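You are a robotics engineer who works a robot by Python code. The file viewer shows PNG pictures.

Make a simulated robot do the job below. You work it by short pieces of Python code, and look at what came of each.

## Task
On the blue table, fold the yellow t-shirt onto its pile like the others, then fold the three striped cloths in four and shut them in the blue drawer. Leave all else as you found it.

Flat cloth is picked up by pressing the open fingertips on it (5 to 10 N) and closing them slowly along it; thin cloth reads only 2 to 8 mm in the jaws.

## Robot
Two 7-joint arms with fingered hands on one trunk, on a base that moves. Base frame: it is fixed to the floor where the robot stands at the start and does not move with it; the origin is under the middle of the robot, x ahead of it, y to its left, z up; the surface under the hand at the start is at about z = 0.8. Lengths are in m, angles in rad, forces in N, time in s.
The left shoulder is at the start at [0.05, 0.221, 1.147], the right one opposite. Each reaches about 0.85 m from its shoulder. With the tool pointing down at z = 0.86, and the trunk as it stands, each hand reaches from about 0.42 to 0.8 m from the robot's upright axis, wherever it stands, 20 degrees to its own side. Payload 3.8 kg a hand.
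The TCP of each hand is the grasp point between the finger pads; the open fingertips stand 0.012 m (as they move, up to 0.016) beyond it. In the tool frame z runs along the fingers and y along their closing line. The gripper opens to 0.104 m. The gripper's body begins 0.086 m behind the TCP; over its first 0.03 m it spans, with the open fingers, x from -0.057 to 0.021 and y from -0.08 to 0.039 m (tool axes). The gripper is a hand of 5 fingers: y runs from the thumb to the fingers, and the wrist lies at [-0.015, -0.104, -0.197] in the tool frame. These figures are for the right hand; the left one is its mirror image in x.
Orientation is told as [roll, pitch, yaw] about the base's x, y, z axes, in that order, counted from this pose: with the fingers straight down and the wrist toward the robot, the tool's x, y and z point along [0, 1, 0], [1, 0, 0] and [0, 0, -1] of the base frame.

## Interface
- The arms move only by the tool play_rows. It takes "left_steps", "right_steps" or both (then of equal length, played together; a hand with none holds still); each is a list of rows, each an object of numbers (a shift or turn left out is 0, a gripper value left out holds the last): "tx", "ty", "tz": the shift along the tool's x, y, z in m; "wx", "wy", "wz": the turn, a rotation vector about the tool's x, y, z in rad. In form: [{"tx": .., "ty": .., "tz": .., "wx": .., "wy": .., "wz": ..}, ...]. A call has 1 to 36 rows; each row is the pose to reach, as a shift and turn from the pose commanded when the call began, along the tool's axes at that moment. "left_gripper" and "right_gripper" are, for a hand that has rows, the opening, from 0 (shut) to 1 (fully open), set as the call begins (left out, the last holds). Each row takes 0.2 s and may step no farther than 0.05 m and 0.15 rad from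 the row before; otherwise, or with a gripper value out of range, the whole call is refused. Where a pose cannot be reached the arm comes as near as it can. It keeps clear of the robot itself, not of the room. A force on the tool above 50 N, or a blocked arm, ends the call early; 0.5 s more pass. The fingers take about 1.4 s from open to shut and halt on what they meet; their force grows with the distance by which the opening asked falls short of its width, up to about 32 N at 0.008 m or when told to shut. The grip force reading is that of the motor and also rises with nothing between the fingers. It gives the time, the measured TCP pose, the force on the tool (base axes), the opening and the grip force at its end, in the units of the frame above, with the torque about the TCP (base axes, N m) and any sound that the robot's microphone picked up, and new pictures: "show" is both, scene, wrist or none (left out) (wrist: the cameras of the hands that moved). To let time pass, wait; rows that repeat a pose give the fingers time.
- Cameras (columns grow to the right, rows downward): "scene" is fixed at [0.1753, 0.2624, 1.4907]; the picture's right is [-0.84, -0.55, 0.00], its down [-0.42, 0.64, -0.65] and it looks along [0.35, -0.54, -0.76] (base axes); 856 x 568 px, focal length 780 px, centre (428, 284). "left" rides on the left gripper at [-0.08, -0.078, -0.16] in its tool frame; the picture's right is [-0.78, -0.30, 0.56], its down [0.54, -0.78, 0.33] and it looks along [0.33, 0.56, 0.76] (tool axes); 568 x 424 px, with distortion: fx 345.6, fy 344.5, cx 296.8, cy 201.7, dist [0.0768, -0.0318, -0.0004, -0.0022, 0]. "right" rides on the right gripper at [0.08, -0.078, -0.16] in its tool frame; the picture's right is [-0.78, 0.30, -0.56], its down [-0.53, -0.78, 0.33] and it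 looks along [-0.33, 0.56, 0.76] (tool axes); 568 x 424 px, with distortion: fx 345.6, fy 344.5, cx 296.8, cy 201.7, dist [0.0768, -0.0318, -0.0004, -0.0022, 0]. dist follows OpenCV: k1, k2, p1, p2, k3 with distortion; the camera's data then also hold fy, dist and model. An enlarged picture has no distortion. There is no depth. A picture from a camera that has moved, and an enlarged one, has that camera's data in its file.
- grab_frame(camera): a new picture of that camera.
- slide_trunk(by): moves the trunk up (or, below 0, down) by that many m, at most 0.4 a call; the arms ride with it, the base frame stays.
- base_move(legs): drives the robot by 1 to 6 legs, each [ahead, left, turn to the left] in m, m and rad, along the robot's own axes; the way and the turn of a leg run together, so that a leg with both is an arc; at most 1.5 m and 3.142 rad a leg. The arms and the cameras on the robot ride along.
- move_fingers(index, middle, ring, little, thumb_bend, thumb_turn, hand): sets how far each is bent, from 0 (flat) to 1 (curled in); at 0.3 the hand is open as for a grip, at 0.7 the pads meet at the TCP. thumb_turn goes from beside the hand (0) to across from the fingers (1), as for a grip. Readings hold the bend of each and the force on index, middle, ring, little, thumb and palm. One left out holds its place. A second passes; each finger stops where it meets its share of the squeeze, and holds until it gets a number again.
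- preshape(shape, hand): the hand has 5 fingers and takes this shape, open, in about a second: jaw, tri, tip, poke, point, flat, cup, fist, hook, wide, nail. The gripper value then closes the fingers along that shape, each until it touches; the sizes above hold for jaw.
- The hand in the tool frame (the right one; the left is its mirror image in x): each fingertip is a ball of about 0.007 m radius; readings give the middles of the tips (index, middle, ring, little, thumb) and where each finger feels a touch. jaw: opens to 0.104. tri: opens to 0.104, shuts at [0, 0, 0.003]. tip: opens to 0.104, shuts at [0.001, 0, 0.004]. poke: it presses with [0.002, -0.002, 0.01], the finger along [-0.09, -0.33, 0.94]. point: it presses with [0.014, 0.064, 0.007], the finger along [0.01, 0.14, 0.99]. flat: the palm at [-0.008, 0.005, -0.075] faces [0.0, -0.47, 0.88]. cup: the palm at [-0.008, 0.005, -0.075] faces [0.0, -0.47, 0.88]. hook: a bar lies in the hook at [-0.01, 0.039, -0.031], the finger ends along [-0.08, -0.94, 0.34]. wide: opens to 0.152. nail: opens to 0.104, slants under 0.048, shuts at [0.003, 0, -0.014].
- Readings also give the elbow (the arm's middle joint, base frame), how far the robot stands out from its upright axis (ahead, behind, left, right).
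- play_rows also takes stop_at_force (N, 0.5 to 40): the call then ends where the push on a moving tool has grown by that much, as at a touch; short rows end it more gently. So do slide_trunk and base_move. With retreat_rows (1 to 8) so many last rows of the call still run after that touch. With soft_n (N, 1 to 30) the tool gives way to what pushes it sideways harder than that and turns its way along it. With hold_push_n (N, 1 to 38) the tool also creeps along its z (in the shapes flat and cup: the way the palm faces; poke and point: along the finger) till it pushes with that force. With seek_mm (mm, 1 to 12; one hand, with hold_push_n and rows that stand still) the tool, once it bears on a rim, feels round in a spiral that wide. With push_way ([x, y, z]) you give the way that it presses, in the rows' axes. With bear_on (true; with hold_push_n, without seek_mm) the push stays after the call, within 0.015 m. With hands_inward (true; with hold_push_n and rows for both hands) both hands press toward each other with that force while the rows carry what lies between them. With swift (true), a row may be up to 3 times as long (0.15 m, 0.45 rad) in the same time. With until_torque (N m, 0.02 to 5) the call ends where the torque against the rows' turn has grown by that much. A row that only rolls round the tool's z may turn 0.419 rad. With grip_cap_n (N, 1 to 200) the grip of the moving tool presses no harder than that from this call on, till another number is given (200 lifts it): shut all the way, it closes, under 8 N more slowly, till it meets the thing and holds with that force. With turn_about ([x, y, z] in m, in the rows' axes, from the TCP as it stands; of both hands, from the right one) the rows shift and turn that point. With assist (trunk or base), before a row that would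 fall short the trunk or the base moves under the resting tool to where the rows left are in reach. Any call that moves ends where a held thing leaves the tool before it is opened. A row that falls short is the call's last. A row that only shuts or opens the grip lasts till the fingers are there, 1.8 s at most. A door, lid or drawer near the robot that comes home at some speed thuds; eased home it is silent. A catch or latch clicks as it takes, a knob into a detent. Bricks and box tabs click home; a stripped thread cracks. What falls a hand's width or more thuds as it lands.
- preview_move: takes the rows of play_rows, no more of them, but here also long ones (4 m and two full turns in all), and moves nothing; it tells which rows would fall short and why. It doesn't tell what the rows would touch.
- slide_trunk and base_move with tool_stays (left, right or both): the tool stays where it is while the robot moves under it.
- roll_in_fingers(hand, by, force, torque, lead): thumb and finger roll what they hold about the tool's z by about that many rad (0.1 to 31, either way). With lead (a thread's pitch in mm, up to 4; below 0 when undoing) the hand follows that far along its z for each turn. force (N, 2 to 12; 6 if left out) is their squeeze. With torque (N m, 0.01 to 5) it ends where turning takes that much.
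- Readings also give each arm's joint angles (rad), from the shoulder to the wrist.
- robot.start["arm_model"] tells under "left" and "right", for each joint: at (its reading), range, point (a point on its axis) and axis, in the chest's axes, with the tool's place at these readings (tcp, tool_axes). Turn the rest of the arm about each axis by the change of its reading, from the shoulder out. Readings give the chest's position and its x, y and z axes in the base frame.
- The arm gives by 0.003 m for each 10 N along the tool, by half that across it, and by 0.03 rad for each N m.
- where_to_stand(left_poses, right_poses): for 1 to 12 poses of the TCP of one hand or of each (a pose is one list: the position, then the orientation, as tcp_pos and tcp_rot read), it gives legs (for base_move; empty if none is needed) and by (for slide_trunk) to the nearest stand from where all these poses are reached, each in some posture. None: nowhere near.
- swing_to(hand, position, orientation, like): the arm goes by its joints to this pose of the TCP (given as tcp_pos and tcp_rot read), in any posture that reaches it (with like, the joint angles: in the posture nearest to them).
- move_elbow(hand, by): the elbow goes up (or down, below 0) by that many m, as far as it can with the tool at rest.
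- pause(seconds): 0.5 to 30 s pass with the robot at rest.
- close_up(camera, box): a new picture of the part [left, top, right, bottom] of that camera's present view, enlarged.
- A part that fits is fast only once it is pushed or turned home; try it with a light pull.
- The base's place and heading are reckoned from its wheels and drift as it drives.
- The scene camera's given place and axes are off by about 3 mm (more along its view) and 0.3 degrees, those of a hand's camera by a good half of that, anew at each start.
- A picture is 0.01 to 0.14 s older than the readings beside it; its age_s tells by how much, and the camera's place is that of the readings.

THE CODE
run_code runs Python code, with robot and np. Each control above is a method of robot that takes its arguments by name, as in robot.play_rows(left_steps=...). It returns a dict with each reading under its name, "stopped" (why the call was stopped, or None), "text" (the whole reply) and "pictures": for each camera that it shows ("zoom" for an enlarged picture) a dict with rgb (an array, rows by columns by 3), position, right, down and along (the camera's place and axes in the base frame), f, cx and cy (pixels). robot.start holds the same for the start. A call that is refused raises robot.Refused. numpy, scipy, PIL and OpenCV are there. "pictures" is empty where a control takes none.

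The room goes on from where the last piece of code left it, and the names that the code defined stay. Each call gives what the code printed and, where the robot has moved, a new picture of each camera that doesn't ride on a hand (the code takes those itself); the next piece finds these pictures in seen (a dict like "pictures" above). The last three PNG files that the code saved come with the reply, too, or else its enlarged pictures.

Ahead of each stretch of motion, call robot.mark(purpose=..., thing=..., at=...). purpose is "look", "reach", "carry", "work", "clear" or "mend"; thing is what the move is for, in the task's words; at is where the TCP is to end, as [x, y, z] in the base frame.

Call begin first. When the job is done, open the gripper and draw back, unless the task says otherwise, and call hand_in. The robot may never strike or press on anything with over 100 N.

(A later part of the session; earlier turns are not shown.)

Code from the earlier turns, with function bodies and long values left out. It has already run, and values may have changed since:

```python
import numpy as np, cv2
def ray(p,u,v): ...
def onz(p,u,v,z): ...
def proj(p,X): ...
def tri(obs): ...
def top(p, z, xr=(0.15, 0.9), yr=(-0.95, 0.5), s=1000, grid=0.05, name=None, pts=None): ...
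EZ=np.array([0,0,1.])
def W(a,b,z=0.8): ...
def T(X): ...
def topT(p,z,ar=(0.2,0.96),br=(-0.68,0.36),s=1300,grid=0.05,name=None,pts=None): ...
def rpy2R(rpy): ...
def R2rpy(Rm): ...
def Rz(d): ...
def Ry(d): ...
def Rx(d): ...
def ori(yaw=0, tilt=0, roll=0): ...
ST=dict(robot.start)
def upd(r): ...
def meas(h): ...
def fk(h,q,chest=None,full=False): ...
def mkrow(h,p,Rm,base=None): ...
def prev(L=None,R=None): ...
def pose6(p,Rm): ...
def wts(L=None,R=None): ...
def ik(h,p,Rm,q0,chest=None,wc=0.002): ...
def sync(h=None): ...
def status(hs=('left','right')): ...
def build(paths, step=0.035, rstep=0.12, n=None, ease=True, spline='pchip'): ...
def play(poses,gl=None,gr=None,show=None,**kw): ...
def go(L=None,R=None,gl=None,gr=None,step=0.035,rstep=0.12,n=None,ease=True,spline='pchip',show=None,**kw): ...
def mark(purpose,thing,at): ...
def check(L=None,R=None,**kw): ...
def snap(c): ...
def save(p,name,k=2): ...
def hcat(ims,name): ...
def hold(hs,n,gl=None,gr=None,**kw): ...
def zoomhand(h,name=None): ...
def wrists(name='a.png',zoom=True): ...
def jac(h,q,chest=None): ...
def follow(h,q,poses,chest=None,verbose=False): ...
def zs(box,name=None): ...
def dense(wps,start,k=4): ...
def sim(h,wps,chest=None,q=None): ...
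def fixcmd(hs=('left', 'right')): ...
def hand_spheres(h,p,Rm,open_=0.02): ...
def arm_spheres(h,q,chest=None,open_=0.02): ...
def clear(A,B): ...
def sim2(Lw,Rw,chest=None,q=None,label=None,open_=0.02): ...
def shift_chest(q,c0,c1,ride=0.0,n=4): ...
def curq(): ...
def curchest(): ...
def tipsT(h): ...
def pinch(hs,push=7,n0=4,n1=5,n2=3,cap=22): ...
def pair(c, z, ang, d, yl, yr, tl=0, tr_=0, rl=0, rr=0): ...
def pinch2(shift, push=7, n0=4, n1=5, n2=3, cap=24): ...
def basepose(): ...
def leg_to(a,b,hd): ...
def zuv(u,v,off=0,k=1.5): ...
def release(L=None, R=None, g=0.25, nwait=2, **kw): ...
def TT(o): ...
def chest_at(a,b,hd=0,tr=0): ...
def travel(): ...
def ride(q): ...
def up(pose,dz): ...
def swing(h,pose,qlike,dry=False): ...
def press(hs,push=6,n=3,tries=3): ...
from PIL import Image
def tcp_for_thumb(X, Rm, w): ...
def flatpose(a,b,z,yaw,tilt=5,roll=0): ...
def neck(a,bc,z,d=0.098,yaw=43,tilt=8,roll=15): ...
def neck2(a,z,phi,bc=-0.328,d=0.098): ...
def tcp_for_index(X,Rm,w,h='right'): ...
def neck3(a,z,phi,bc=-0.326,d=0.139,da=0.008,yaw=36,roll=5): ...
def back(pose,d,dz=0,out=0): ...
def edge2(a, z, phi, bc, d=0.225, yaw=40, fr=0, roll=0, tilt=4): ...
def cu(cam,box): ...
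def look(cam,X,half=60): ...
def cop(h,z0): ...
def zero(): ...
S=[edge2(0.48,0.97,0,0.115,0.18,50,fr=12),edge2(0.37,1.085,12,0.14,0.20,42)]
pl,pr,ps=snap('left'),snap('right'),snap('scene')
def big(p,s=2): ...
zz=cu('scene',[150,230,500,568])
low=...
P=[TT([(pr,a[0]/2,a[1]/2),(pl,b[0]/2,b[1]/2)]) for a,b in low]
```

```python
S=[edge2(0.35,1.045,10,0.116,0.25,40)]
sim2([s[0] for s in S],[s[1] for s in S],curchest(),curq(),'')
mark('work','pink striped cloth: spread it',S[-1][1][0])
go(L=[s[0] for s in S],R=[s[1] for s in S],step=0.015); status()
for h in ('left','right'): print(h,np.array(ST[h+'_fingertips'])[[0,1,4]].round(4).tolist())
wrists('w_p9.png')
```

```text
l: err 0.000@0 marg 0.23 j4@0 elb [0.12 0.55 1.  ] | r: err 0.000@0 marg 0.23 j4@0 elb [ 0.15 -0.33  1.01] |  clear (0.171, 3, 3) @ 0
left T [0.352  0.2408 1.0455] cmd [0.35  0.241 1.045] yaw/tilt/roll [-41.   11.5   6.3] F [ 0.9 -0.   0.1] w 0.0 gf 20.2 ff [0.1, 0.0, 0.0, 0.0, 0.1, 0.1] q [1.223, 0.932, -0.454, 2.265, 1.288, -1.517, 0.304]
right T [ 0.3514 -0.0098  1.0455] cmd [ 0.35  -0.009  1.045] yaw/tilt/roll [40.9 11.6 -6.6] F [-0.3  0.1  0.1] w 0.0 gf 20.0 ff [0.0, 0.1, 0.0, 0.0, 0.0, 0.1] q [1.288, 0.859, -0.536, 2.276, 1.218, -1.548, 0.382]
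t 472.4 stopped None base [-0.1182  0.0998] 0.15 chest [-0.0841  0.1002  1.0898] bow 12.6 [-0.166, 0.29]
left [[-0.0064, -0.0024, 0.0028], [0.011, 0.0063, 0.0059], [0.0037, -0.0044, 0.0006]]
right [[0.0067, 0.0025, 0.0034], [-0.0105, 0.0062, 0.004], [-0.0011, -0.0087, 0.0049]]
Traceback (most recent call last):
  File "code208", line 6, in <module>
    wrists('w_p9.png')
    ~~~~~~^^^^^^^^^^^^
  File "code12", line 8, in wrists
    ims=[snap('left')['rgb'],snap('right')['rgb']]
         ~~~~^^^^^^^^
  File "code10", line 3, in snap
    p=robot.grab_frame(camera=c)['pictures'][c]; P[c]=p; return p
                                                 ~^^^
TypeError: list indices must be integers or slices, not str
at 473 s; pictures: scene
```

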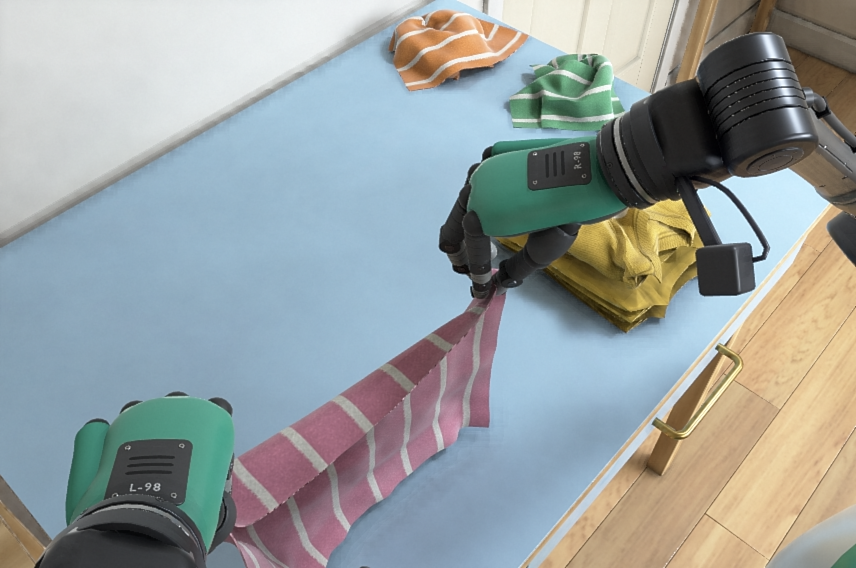

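```python
P={}
wrists('w_p9.png')
zz=cu('scene',[200,250,540,568]); Image.fromarray(zz['rgb']).save('zz.png')
```

```text
at 473 s; pictures: w_p9.png, zz.png
```

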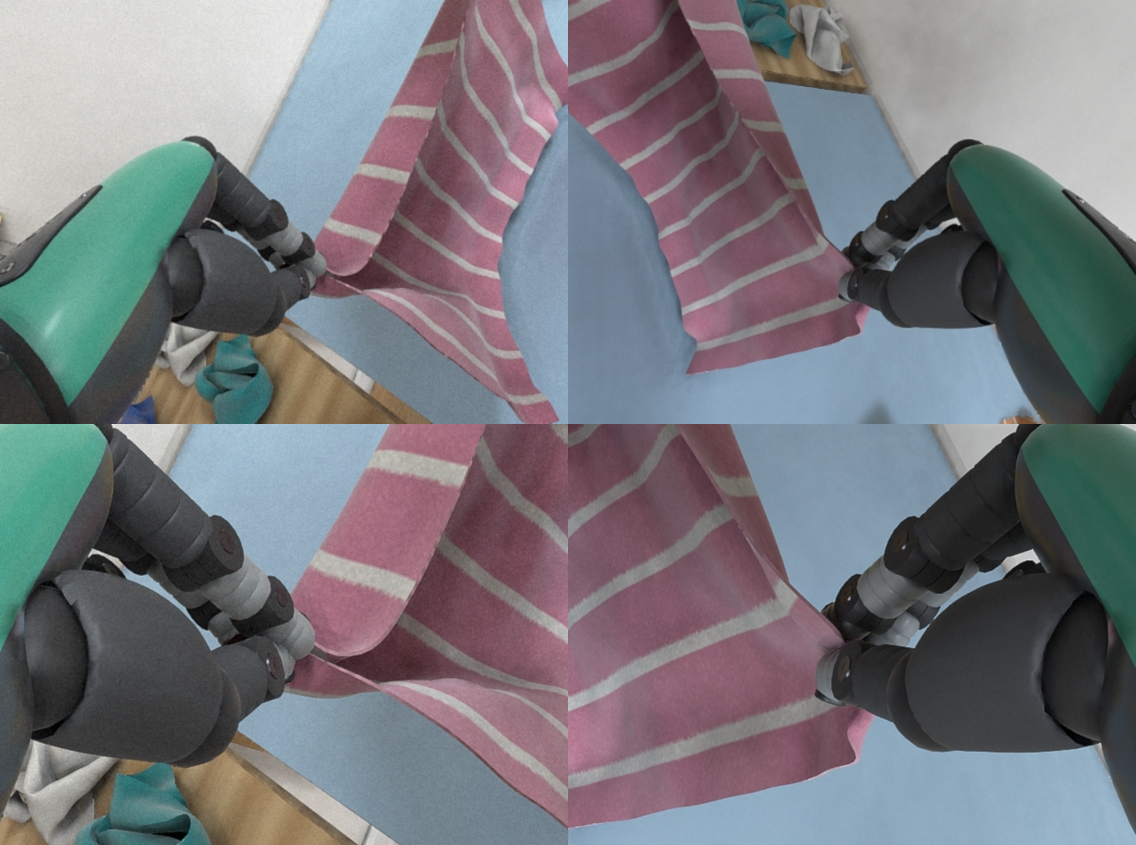

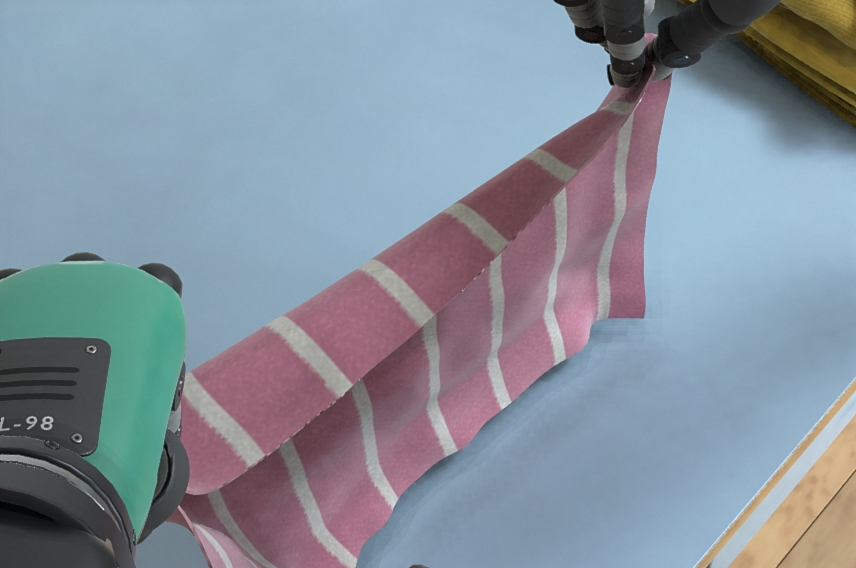

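```python
bc,d=0.112,0.25
S=[edge2(0.43,1.062,6,bc,d,40),edge2(0.525,1.055,3,bc,d,40),edge2(0.49,1.01,3,bc,d,40),edge2(0.42,0.945,3,bc,d,40),edge2(0.335,0.885,3,bc,d,40)]
S2=[edge2(0.39,0.88,-3,bc,d,40),edge2(0.45,0.83,-12,bc,d,40)]
sim2([s[0] for s in S+S2],[s[1] for s in S+S2],curchest(),curq(),'')
mark('work','pink striped cloth: lay its lower half flat',S[-1][1][0])
go(L=[s[0] for s in S],R=[s[1] for s in S],step=0.022); status()
for h in ('left','right'): print(h,np.array(ST[h+'_fingertips'])[[0,1,4]].round(4).tolist())
wrists('w_p10.png',zoom=False)
```

```text
l: err 0.000@6 marg 0.15 j4@4 elb [0.14 0.5  0.94] | r: err 0.000@6 marg 0.14 j4@4 elb [ 0.15 -0.29  0.94] |  clear (0.171, 3, 3) @ 0
left T [0.3352 0.237  0.8861] cmd [0.335 0.237 0.885] yaw/tilt/roll [-40.1   6.    1.7] F [0.6 0.1 0.6] w 0.0 gf 20.1 ff [0.1, 0.1, 0.0, 0.0, 0.0, 0.0] q [0.819, 1.096, -0.572, 2.361, 1.089, -1.189, 0.314]
right T [ 0.3359 -0.0138  0.8856] cmd [ 0.335 -0.013  0.885] yaw/tilt/roll [40.4  6.1 -1.8] F [-0.1 -0.2  0.4] w 0.0 gf 20.2 ff [0.1, 0.0, 0.0, 0.1, 0.0, 0.0] q [0.874, 1.033, -0.642, 2.365, 1.026, -1.23, 0.37]
t 478.1 stopped None base [-0.1182  0.0998] 0.15 chest [-0.0842  0.1002  1.0896] bow 12.6 [-0.166, 0.29]
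left [[-0.0055, -0.0008, 0.0032], [0.011, 0.0063, 0.0059], [0.0037, -0.0044, 0.0006]]
right [[0.0067, 0.0025, 0.0034], [-0.0105, 0.0062, 0.004], [-0.0011, -0.0087, 0.0049]]
at 478 s; pictures: scene, w_p10.png
```

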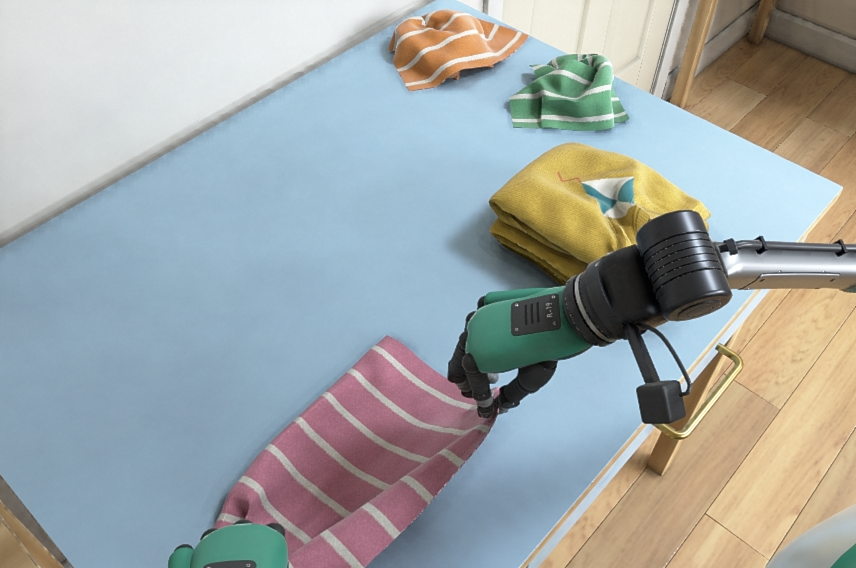

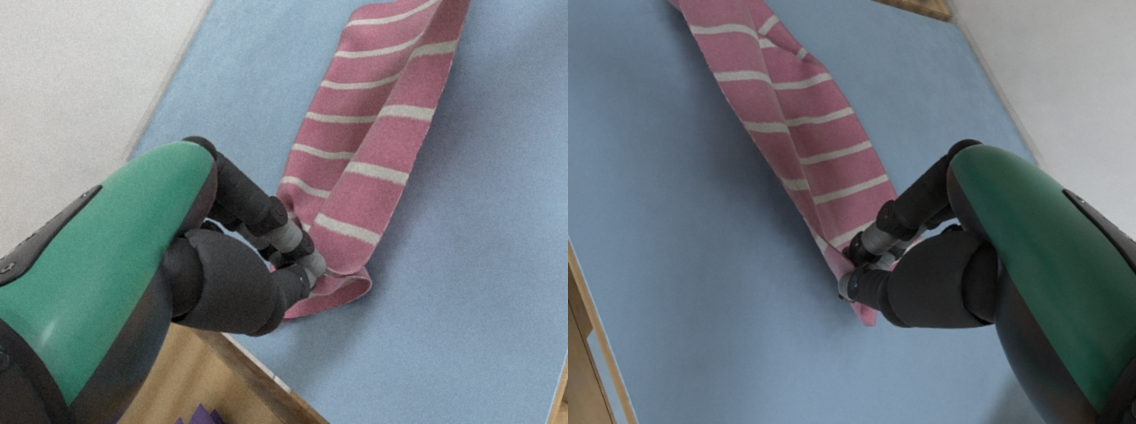

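```python
z1=cu('right',[130,0,330,150]); z2=cu('left',[230,150,430,350]); z3=cu('scene',[180,400,400,568])
Image.fromarray(np.vstack([np.hstack([z1['rgb'][:420],z2['rgb'][:420]]),np.hstack([z3['rgb'][74:494,:568],np.zeros((420,z2['rgb'].shape[1],3),np.uint8)])])).save('c_p3.png')
pl,pr,ps=snap('left'),snap('right'),snap('scene')
hcat([topT(pl,0.802,(0.28,0.6),(-0.08,0.32),1100),topT(pr,0.802,(0.28,0.6),(-0.08,0.32),1100),topT(ps,0.802,(0.28,0.6),(-0.08,0.32),1100)],'t_p3.png')
```

```text
at 478 s; pictures: c_p3.png, t_p3.png
```

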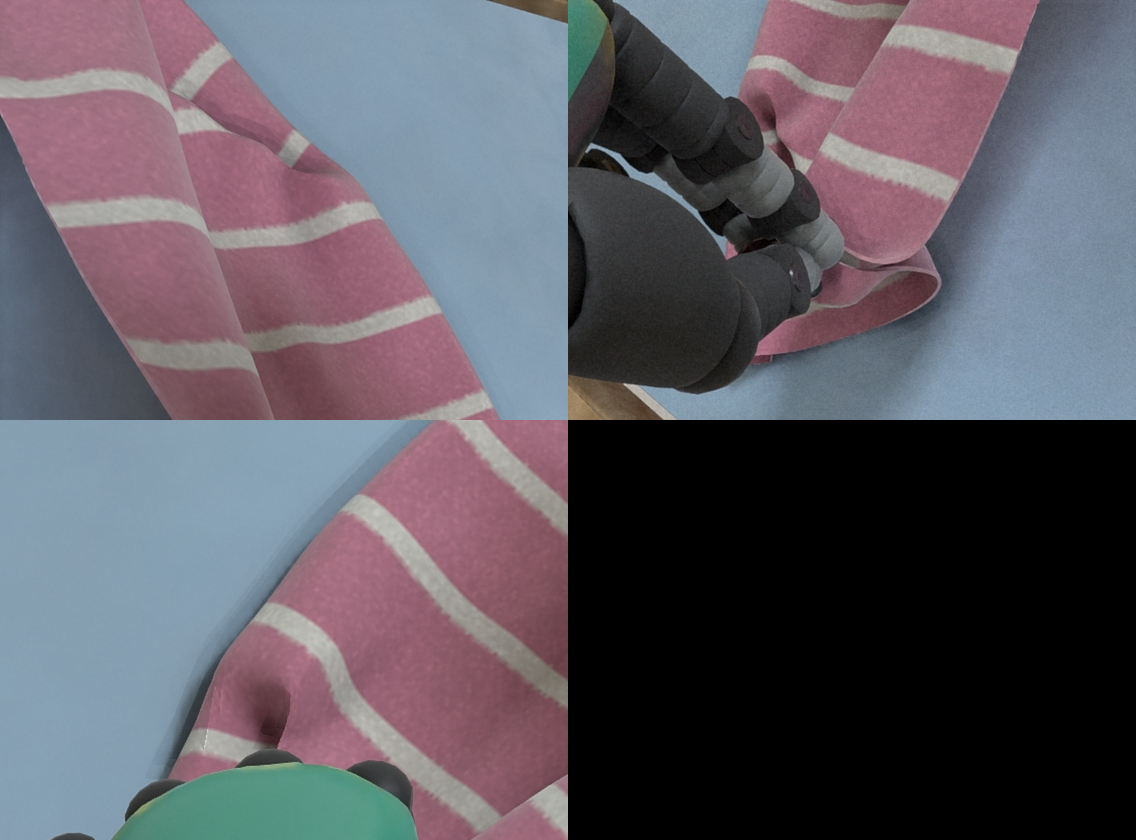

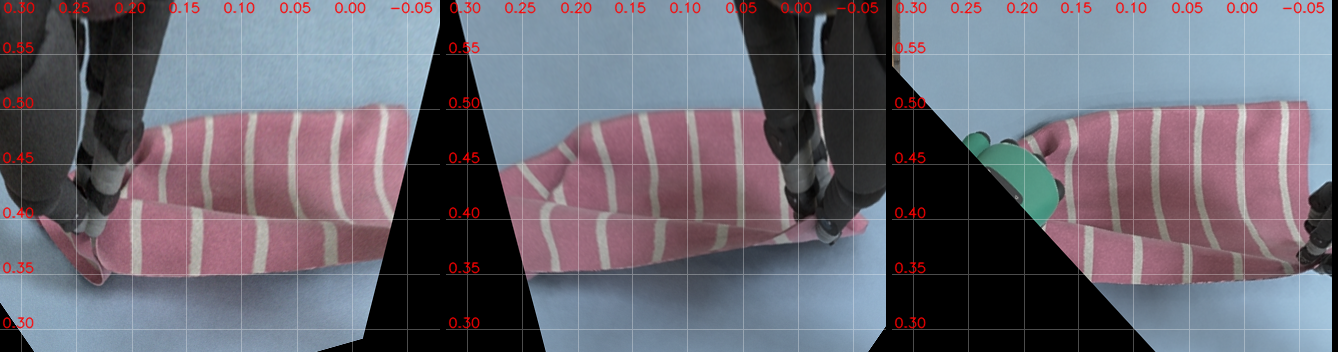

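```python
mark('work','pink striped cloth: drag it flat',W(0.255,-0.033,0.885))
upd(robot.base_move(legs=[leg_to(-0.20,0.08,0)])); sync(); status()
wrists('w_p11.png',zoom=False)
pl,pr,ps=snap('left'),snap('right'),snap('scene')
hcat([topT(pl,0.802,(0.2,0.52),(-0.1,0.32),1100),topT(pr,0.802,(0.2,0.52),(-0.1,0.32),1100),topT(ps,0.802,(0.2,0.52),(-0.1,0.32),1100)],'t_p4.png')
```

```text
left T [0.2548 0.2182 0.8854] cmd [0.2548 0.2182 0.8854] yaw/tilt/roll [-40.1   6.    1.6] F [ 0.4 -0.   0.2] w 0.0 gf 20.1 ff [0.0, 0.0, 0.0, 0.1, 0.1, 0.0] q [0.819, 1.094, -0.574, 2.361, 1.089, -1.189, 0.314]
right T [ 0.2555 -0.0322  0.8848] cmd [ 0.2555 -0.0322  0.8848] yaw/tilt/roll [40.4  6.  -1.7] F [-0.6 -0.4 -0.1] w 0.0 gf 20.3 ff [0.0, 0.1, 0.0, 0.0, 0.0, 0.0] q [0.874, 1.033, -0.642, 2.363, 1.026, -1.23, 0.37]
t 479.8 stopped None base [-0.1972  0.0819] 0.27 chest [-0.1647  0.0813  1.0896] bow 12.7 [-0.166, 0.29]
at 480 s; pictures: scene, w_p11.png, t_p4.png
```

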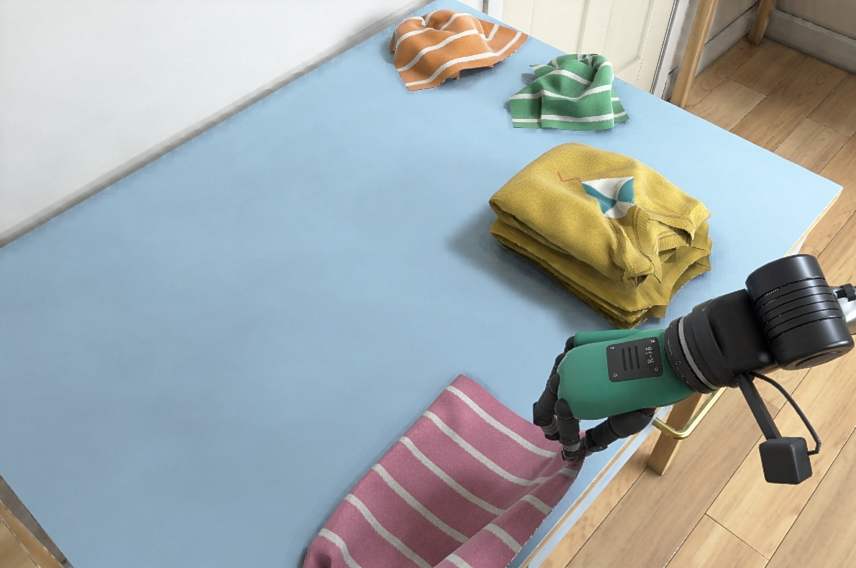

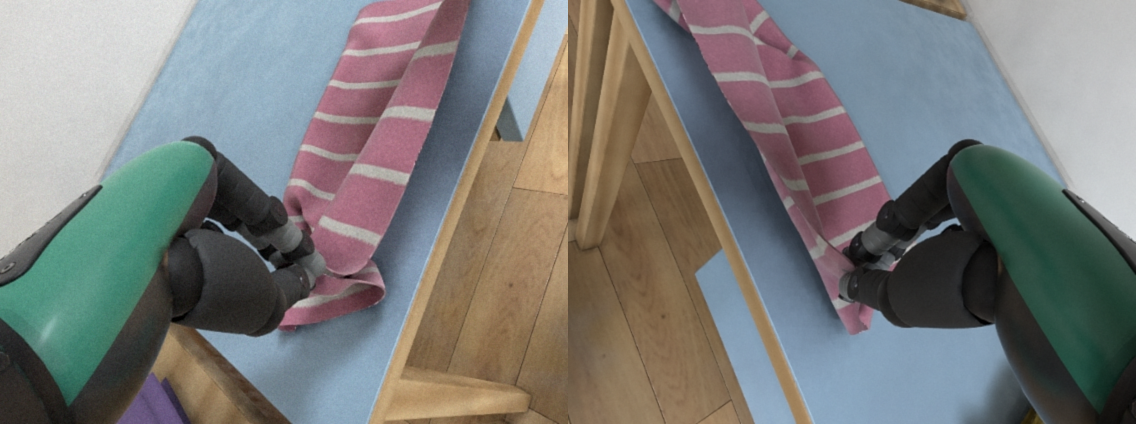

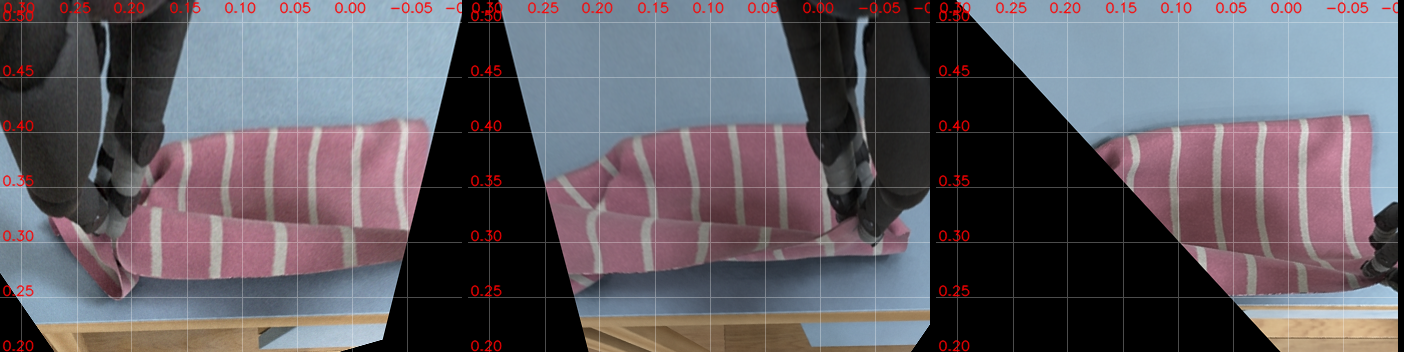

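```python
def e2(a,z,phi,bc,d,yl,yr):
    return edge2(a,z,phi,bc,d,yl)[0],edge2(a,z,phi,bc,d,yr)[1]
bc,d=0.10,0.25
S=[e2(0.30,0.97,3,0.095,d,40,40),e2(0.305,1.075,8,bc,d,40,35)]
S2=[e2(0.34,1.025,3,bc,d,40,30),e2(0.43,0.925,-3,bc,d,40,20),e2(0.52,0.835,-8,bc,d,40,10)]
sim2([s[0] for s in S+S2],[s[1] for s in S+S2],curchest(),curq(),'')
mark('mend','pink striped cloth: hang it again to lay it flat',S[-1][1][0])
go(L=[s[0] for s in S+S2[:1]],R=[s[1] for s in S+S2[:1]],step=0.025); status()
for h in ('left','right'): print(h,np.array(ST[h+'_fingertips'])[[0,1,4]].round(4).tolist())
wrists('w_p12.png',zoom=False)
```

```text
l: err 0.000@4 marg 0.24 j4@0 elb [0.   0.54 0.97] | r: err 0.000@4 marg 0.24 j4@0 elb [ 0.02 -0.37  0.97] |  clear (0.127, 11, 11) @ 4
left T [0.3393 0.2245 1.0254] cmd [0.34  0.225 1.025] yaw/tilt/roll [-40.4   6.3   2.2] F [0.5 0.2 0.4] w 0.0 gf 19.8 ff [0.0, 0.1, 0.0, 0.1, 0.0, 0.1] q [1.314, 0.792, -0.586, 1.951, 1.258, -1.527, 0.161]
right T [ 0.3395 -0.025   1.0257] cmd [ 0.34  -0.025  1.025] yaw/tilt/roll [30.3  6.7 -1.8] F [-0.9 -0.7  0.4] w 0.0 gf 20.3 ff [0.0, 0.0, 0.0, 0.0, 0.0, 0.0] q [1.367, 0.716, -0.672, 2.007, 1.084, -1.587, 0.436]
t 483.1 stopped None base [-0.1971  0.082 ] 0.27 chest [-0.1655  0.0813  1.0896] bow 12.6 [-0.166, 0.29]
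left [[-0.0055, -0.0008, 0.0032], [0.011, 0.0063, 0.0059], [0.0037, -0.0044, 0.0006]]
right [[0.0067, 0.0025, 0.0034], [-0.0105, 0.0062, 0.004], [-0.0011, -0.0087, 0.0049]]
at 484 s; pictures: scene, w_p12.png
```

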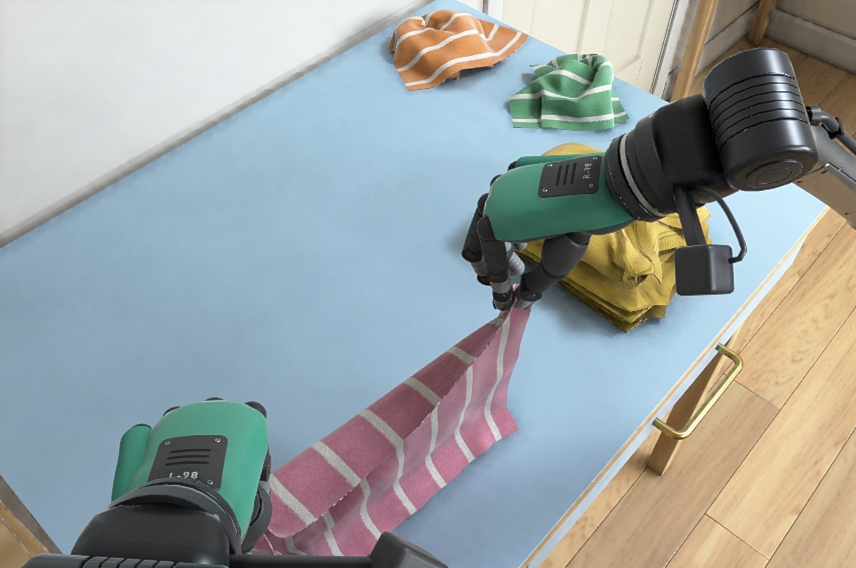

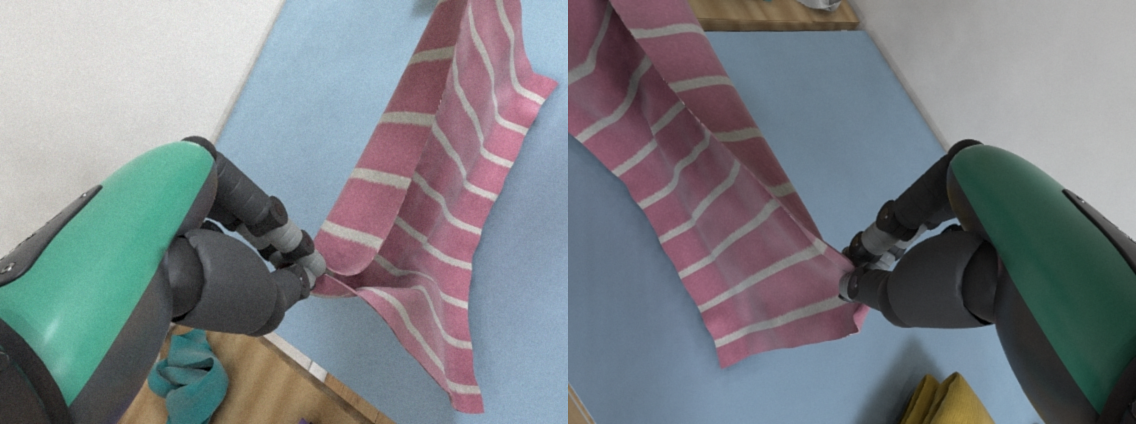

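```python
mark('work','pink striped cloth: lay it flat',S2[-1][1][0])
go(L=[s[0] for s in S2[1:]],R=[s[1] for s in S2[1:]],step=0.022); status()
wrists('w_p13.png',zoom=False)
def tops(z=0.802,ar=(0.24,0.62),br=(-0.1,0.32),s=1050,name='t.png'):
    global pl,pr,ps
    pl,pr,ps=snap('left'),snap('right'),snap('scene')
    hcat([topT(p,z,ar,br,s) for p in (pl,pr,ps)],name)
tops(name='t_p5.png')
```

```text
left T [0.5195 0.225  0.8353] cmd [0.52  0.225 0.835] yaw/tilt/roll [-39.7  -2.3  -5.1] F [0.3 0.1 0.5] w 0.0 gf 20.1 ff [0.0, 0.0, 0.1, 0.0, 0.0, 0.1] q [1.417, 0.309, -0.771, 0.785, 1.162, -1.227, -0.435]
right T [ 0.5194 -0.0254  0.8369] cmd [ 0.52  -0.025  0.835] yaw/tilt/roll [10.1 -4.   1.5] F [-1.8 -1.5 -0.1] w 0.0 gf 20.2 ff [0.0, 0.0, 0.1, 0.0, 0.0, 0.0] q [1.382, 0.314, -0.906, 1.051, 0.773, -1.246, 0.384]
t 486.9 stopped None base [-0.1971  0.0819] 0.27 chest [-0.1657  0.0811  1.0901] bow 12.6 [-0.166, 0.29]
at 487 s; pictures: scene, w_p13.png, t_p5.png
```

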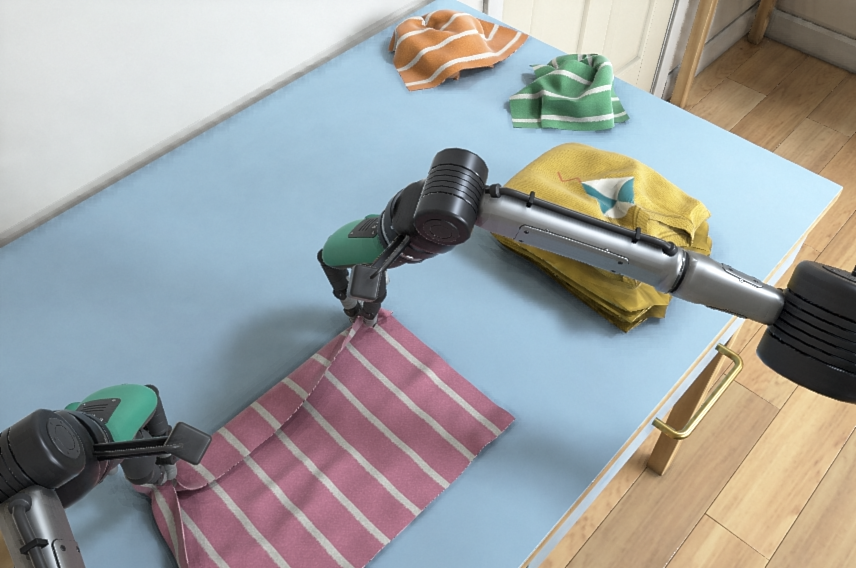

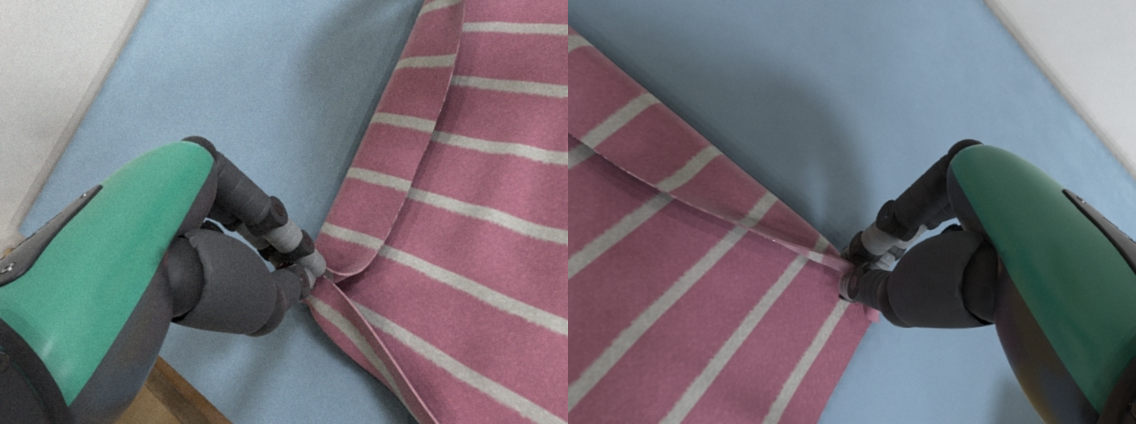

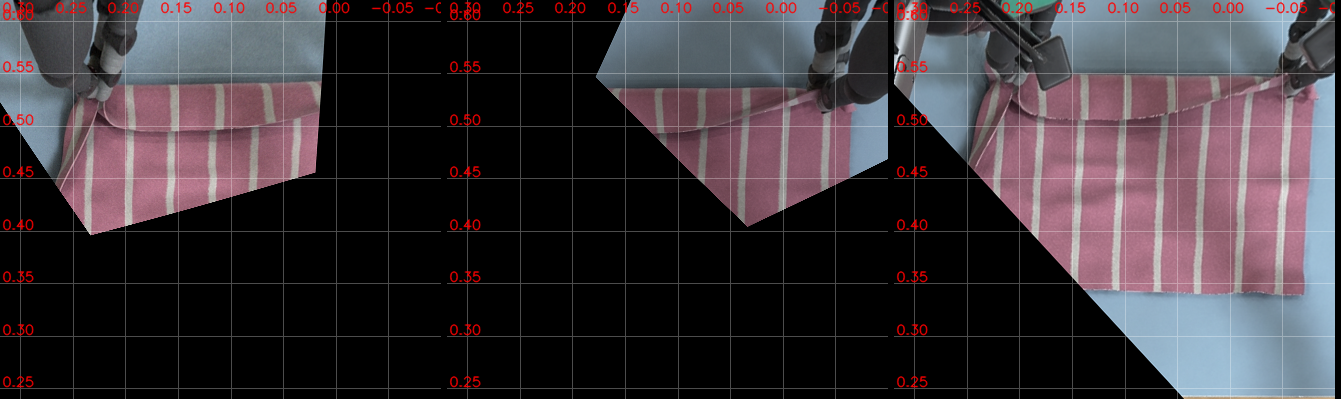

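```python
a0=e2(0.522,0.822,-10,bc,0.247,40,10); a1=e2(0.565,0.825,-10,bc,0.27,40,10); a2=e2(0.55,0.90,0,bc,0.27,40,25)
l1=(W(0.535,0.235,0.85),a0[0][1])
sim2([a0[0],l1,a2[0]],[a0[1],a1[1],a2[1]],curchest(),curq(),'')
mark('clear','pink striped cloth',a2[1][0])
release(L=[a0[0],l1,a2[0]],R=[a0[1],a1[1],a2[1]],g=0.4,nwait=4,step=0.02); status()
wrists('w_p14.png',zoom=False); tops(name='t_p6.png')
```

```text
l: err 0.000@1 marg 0.15 j4@1 elb [0.15 0.36 1.01] | r: err 0.000@1 marg 0.15 j4@1 elb [ 0.15 -0.2   0.99] |  clear (0.124, 11, 11) @ 0
left T [0.5492 0.2342 0.9   ] cmd [0.55  0.235 0.9  ] yaw/tilt/roll [-40.1   4.    0.2] F [0.3 0.  0.5] w 0.0414 gf 0.1 ff [0.0, 0.0, 0.0, 0.0, 0.0, 0.0] q [1.501, 0.312, -0.733, 0.782, 1.14, -1.197, -0.48]
right T [ 0.5496 -0.0359  0.9014] cmd [ 0.55  -0.035  0.9  ] yaw/tilt/roll [25.   4.1  0. ] F [-1.1 -1.3  0. ] w 0.0422 gf 0.2 ff [0.1, 0.0, 0.0, 0.1, 0.0, 0.1] q [1.466, 0.33, -0.833, 0.979, 0.937, -1.155, 0.002]
t 490.5 stopped None base [-0.1971  0.082 ] 0.27 chest [-0.1655  0.0812  1.0899] bow 12.6 [-0.166, 0.29]
at 491 s; pictures: scene, w_p14.png, t_p6.png
```

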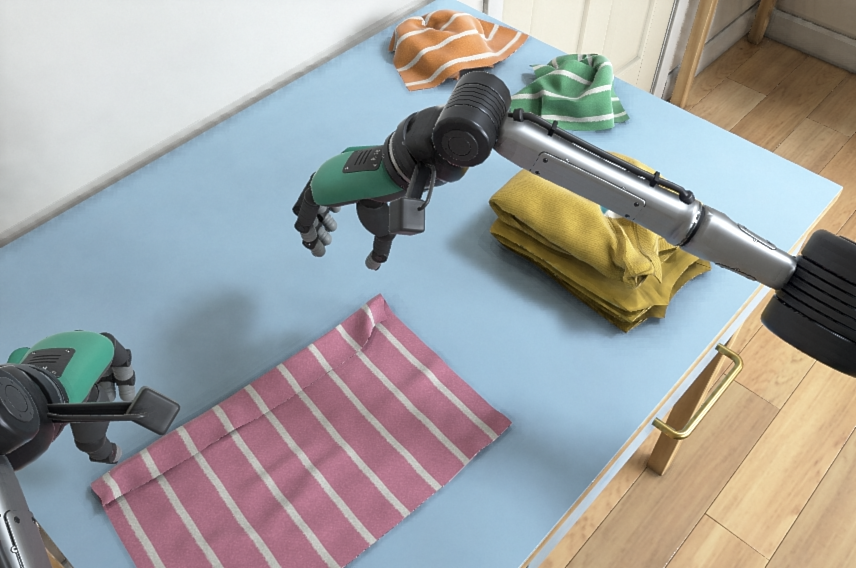

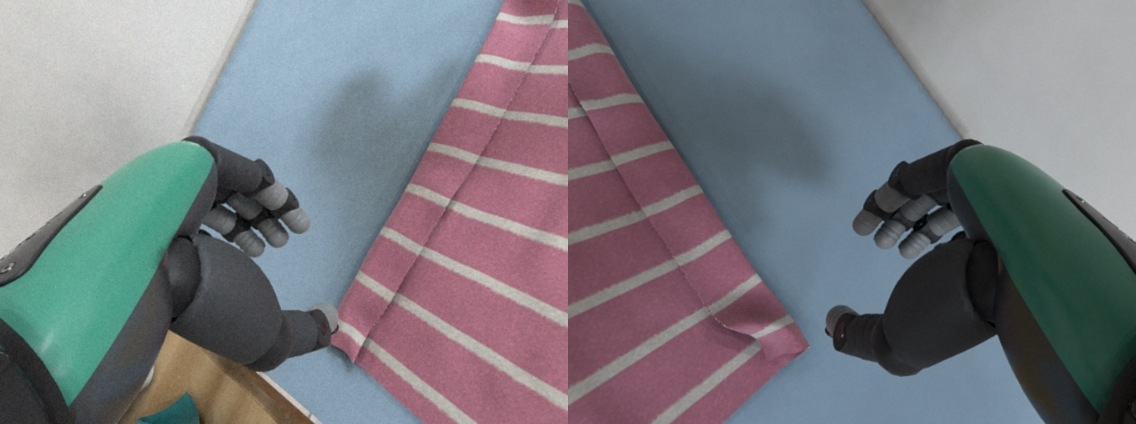

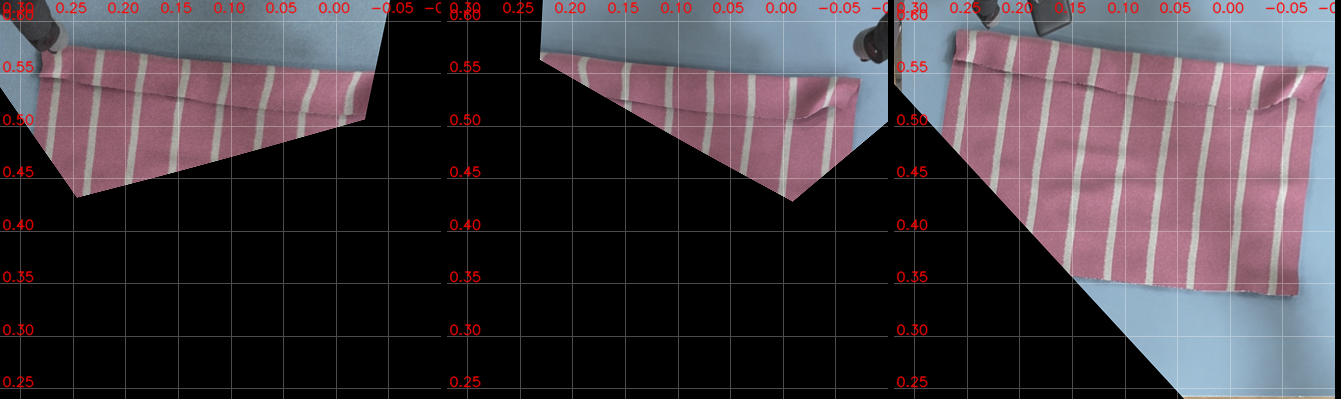

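```python
z1=look('left',(0.555,0.27,0.805),50); z2=look('right',(0.53,-0.045,0.805),75); z3=look('scene',(0.575,0.245,0.805),45); z4=look('scene',(0.535,-0.06,0.805),50)
def quad(zs_,name):
    ims=[cv2.resize(z['rgb'],(568,int(round(568*z['rgb'].shape[0]/z['rgb'].shape[1]))),interpolation=cv2.INTER_AREA) for z in zs_]
    ims=[np.vstack([i[:424],np.zeros((max(0,424-len(i)),568,3),np.uint8)]) for i in ims]
    while len(ims)%2: ims.append(np.zeros_like(ims[0]))
    Image.fromarray(np.vstack([np.hstack(ims[k:k+2]) for k in range(0,len(ims),2)])).save(name)
quad([z1,z2,z3,z4],'c_p4.png')
```

```text
at 491 s; pictures: c_p4.png
```

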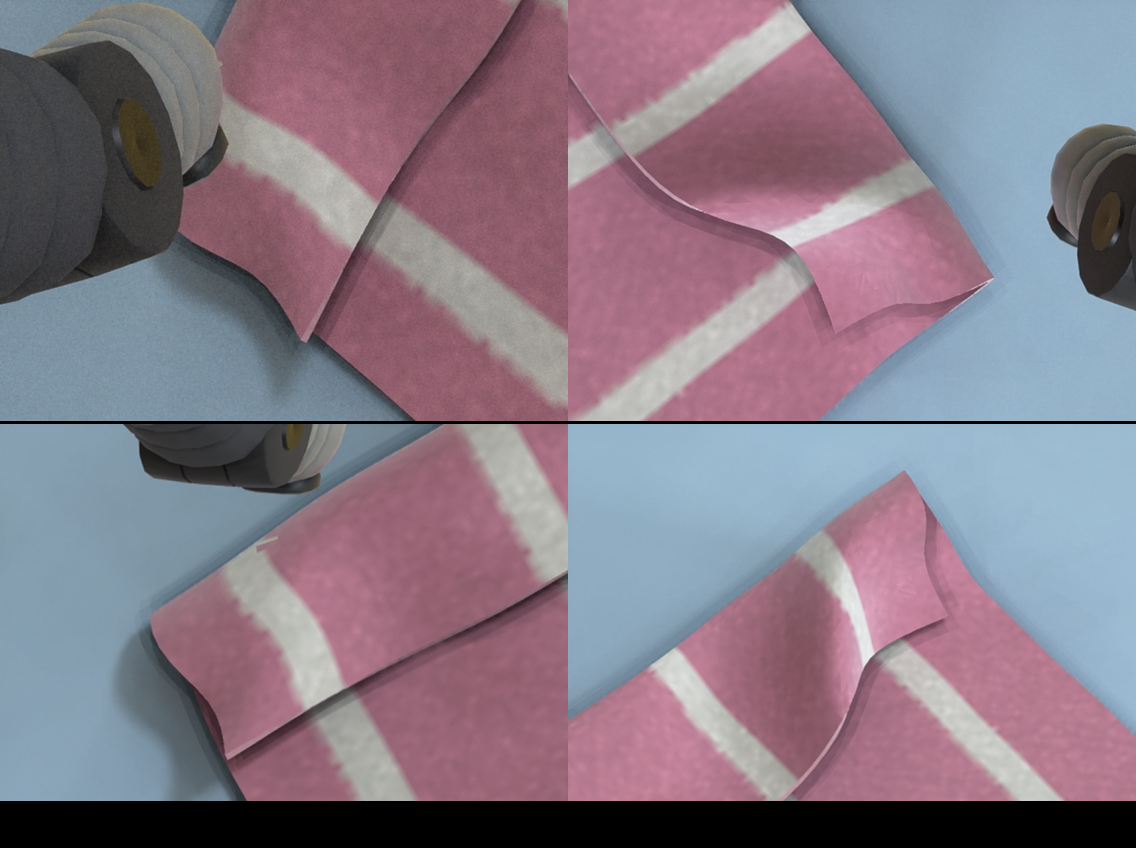

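```python
RL=ori(-17,1); RR=ori(8,0.5)
GL=(W(0.374,0.272,0.812),RL); GR=(W(0.348,-0.031,0.812),RR)
H=[e2(0.42,0.93,0,0.11,0.305,12,12),e2(0.53,1.07,5,0.10,0.305,12,12),e2(0.36,0.90,0,0.10,0.305,12,12),e2(0.50,0.83,-8,0.10,0.305,12,12)]
sim2([up(GL,0.06),GL]+[s[0] for s in H],[up(GR,0.06),GR]+[s[1] for s in H],curchest(),curq(),'')
mark('reach','pink striped cloth: near corners',GR[0])
go(L=[up(GL,0.06)],R=[up(GR,0.06)],gl=0.30,gr=0.30,step=0.03); status(); Z0=zero()
wrists('w_p15.png',zoom=False); tops(name='t_p7.png',ar=(0.26,0.5),br=(-0.12,0.34),s=1000)
```

```text
l: err 0.000@0 marg 0.47 j4@4 elb [0.02 0.51 0.94] | r: err 0.000@0 marg 0.47 j6@0 elb [ 0.05 -0.32  0.93] |  clear (0.127, 11, 11) @ 0
left T [0.3728 0.271  0.8721] cmd [0.374 0.272 0.872] yaw/tilt/roll [-16.9   1.1   0.1] F [ 0.9 -0.   0. ] w 0.0308 gf 0.1 ff [0.1, 0.0, 0.0, 0.0, 0.1, 0.0] q [1.058, 0.888, -0.73, 1.934, 0.918, -1.326, 0.473]
right T [ 0.3471 -0.032   0.8736] cmd [ 0.348 -0.031  0.872] yaw/tilt/roll [ 7.8  0.6 -0.1] F [-1.9 -1.9  0. ] w 0.0319 gf 0.1 ff [0.0, 0.1, 0.1, 0.0, 0.0, 0.0] q [1.11, 0.717, -0.843, 2.035, 0.691, -1.55, 0.822]
t 492.7 stopped None base [-0.1971  0.0819] 0.27 chest [-0.1658  0.0811  1.0903] bow 12.6 [-0.166, 0.29]
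at 493 s; pictures: scene, w_p15.png, t_p7.png
```

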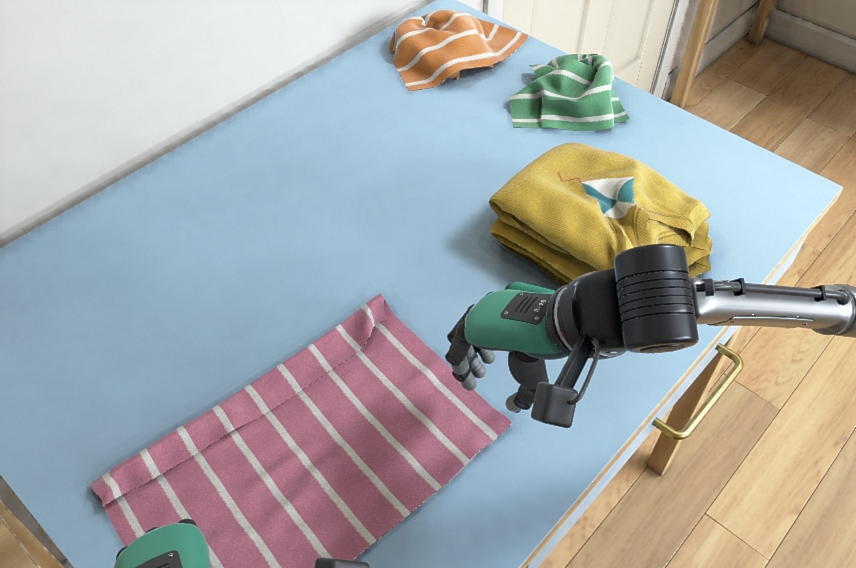

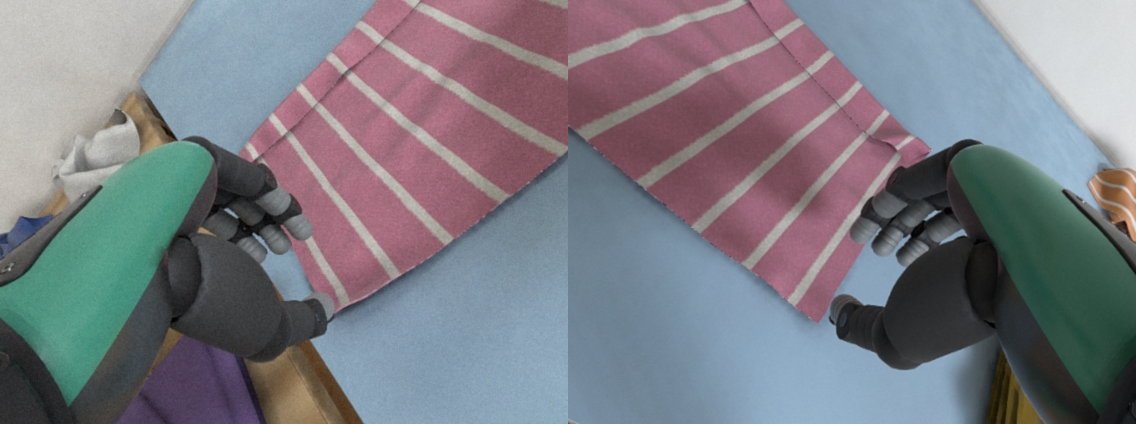

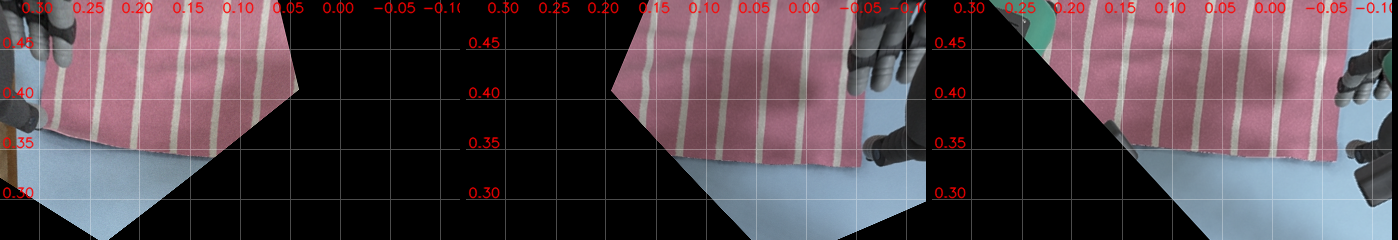

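```python
pL=tcp_for_thumb((0.3535,0.279,0.81),RL,0.031); pL[2]=0.815
pR=tcp_for_thumb((0.3245,-0.037,0.81),RR,0.031); pR[2]=0.813
go(L=[(pL+EZ*0.02,RL),(pL,RL)],R=[(pR+EZ*0.02,RR),(pR,RR)],step=0.02)
hold(['left','right'],4,hold_push_n=8); status()
for h in ('left','right'): cop(h,Z0)
wrists('w_p16.png')
```

```text
left T [0.3743 0.2711 0.8111] cmd [0.3743 0.2711 0.8111] yaw/tilt/roll [-17.   1.  -0.] F [0.9 0.1 7.6] w 0.0315 gf 0.0 ff [0.1, 0.1, 0.0, 0.0, 7.1, 0.0] q [0.948, 0.88, -0.771, 1.888, 0.829, -1.196, 0.468]
right T [ 0.3468 -0.0334  0.8098] cmd [ 0.3468 -0.0334  0.8098] yaw/tilt/roll [7.9 0.7 0. ] F [-1.3 -2.3 10.6] w 0.0312 gf 0.1 ff [0.0, 0.0, 0.1, 0.0, 9.1, 0.0] q [0.988, 0.735, -0.895, 2.002, 0.585, -1.407, 0.831]
t 495.5 stopped None base [-0.1971  0.0819] 0.27 chest [-0.1677  0.0811  1.0904] bow 12.5 [-0.166, 0.29]
left Fz 7.6 cop x,y -0.0002 -0.0324 touch [None, None, None, None, [-0.003, -0.0262, 0.0121]] tips [[-0.0064, 0.0237, 0.0044], [0.0107, 0.0234, 0.0034], [0.0002, -0.0236, 0.0029]]
right Fz 10.6 cop x,y 0.0025 -0.0262 touch [None, None, None, None, [0.0039, -0.0249, 0.0122]] tips [[0.0056, 0.0226, 0.0043], [-0.0112, 0.0229, 0.0043], [-0.0004, -0.0216, 0.0028]]
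at 495 s; pictures: scene, w_p16.png
```

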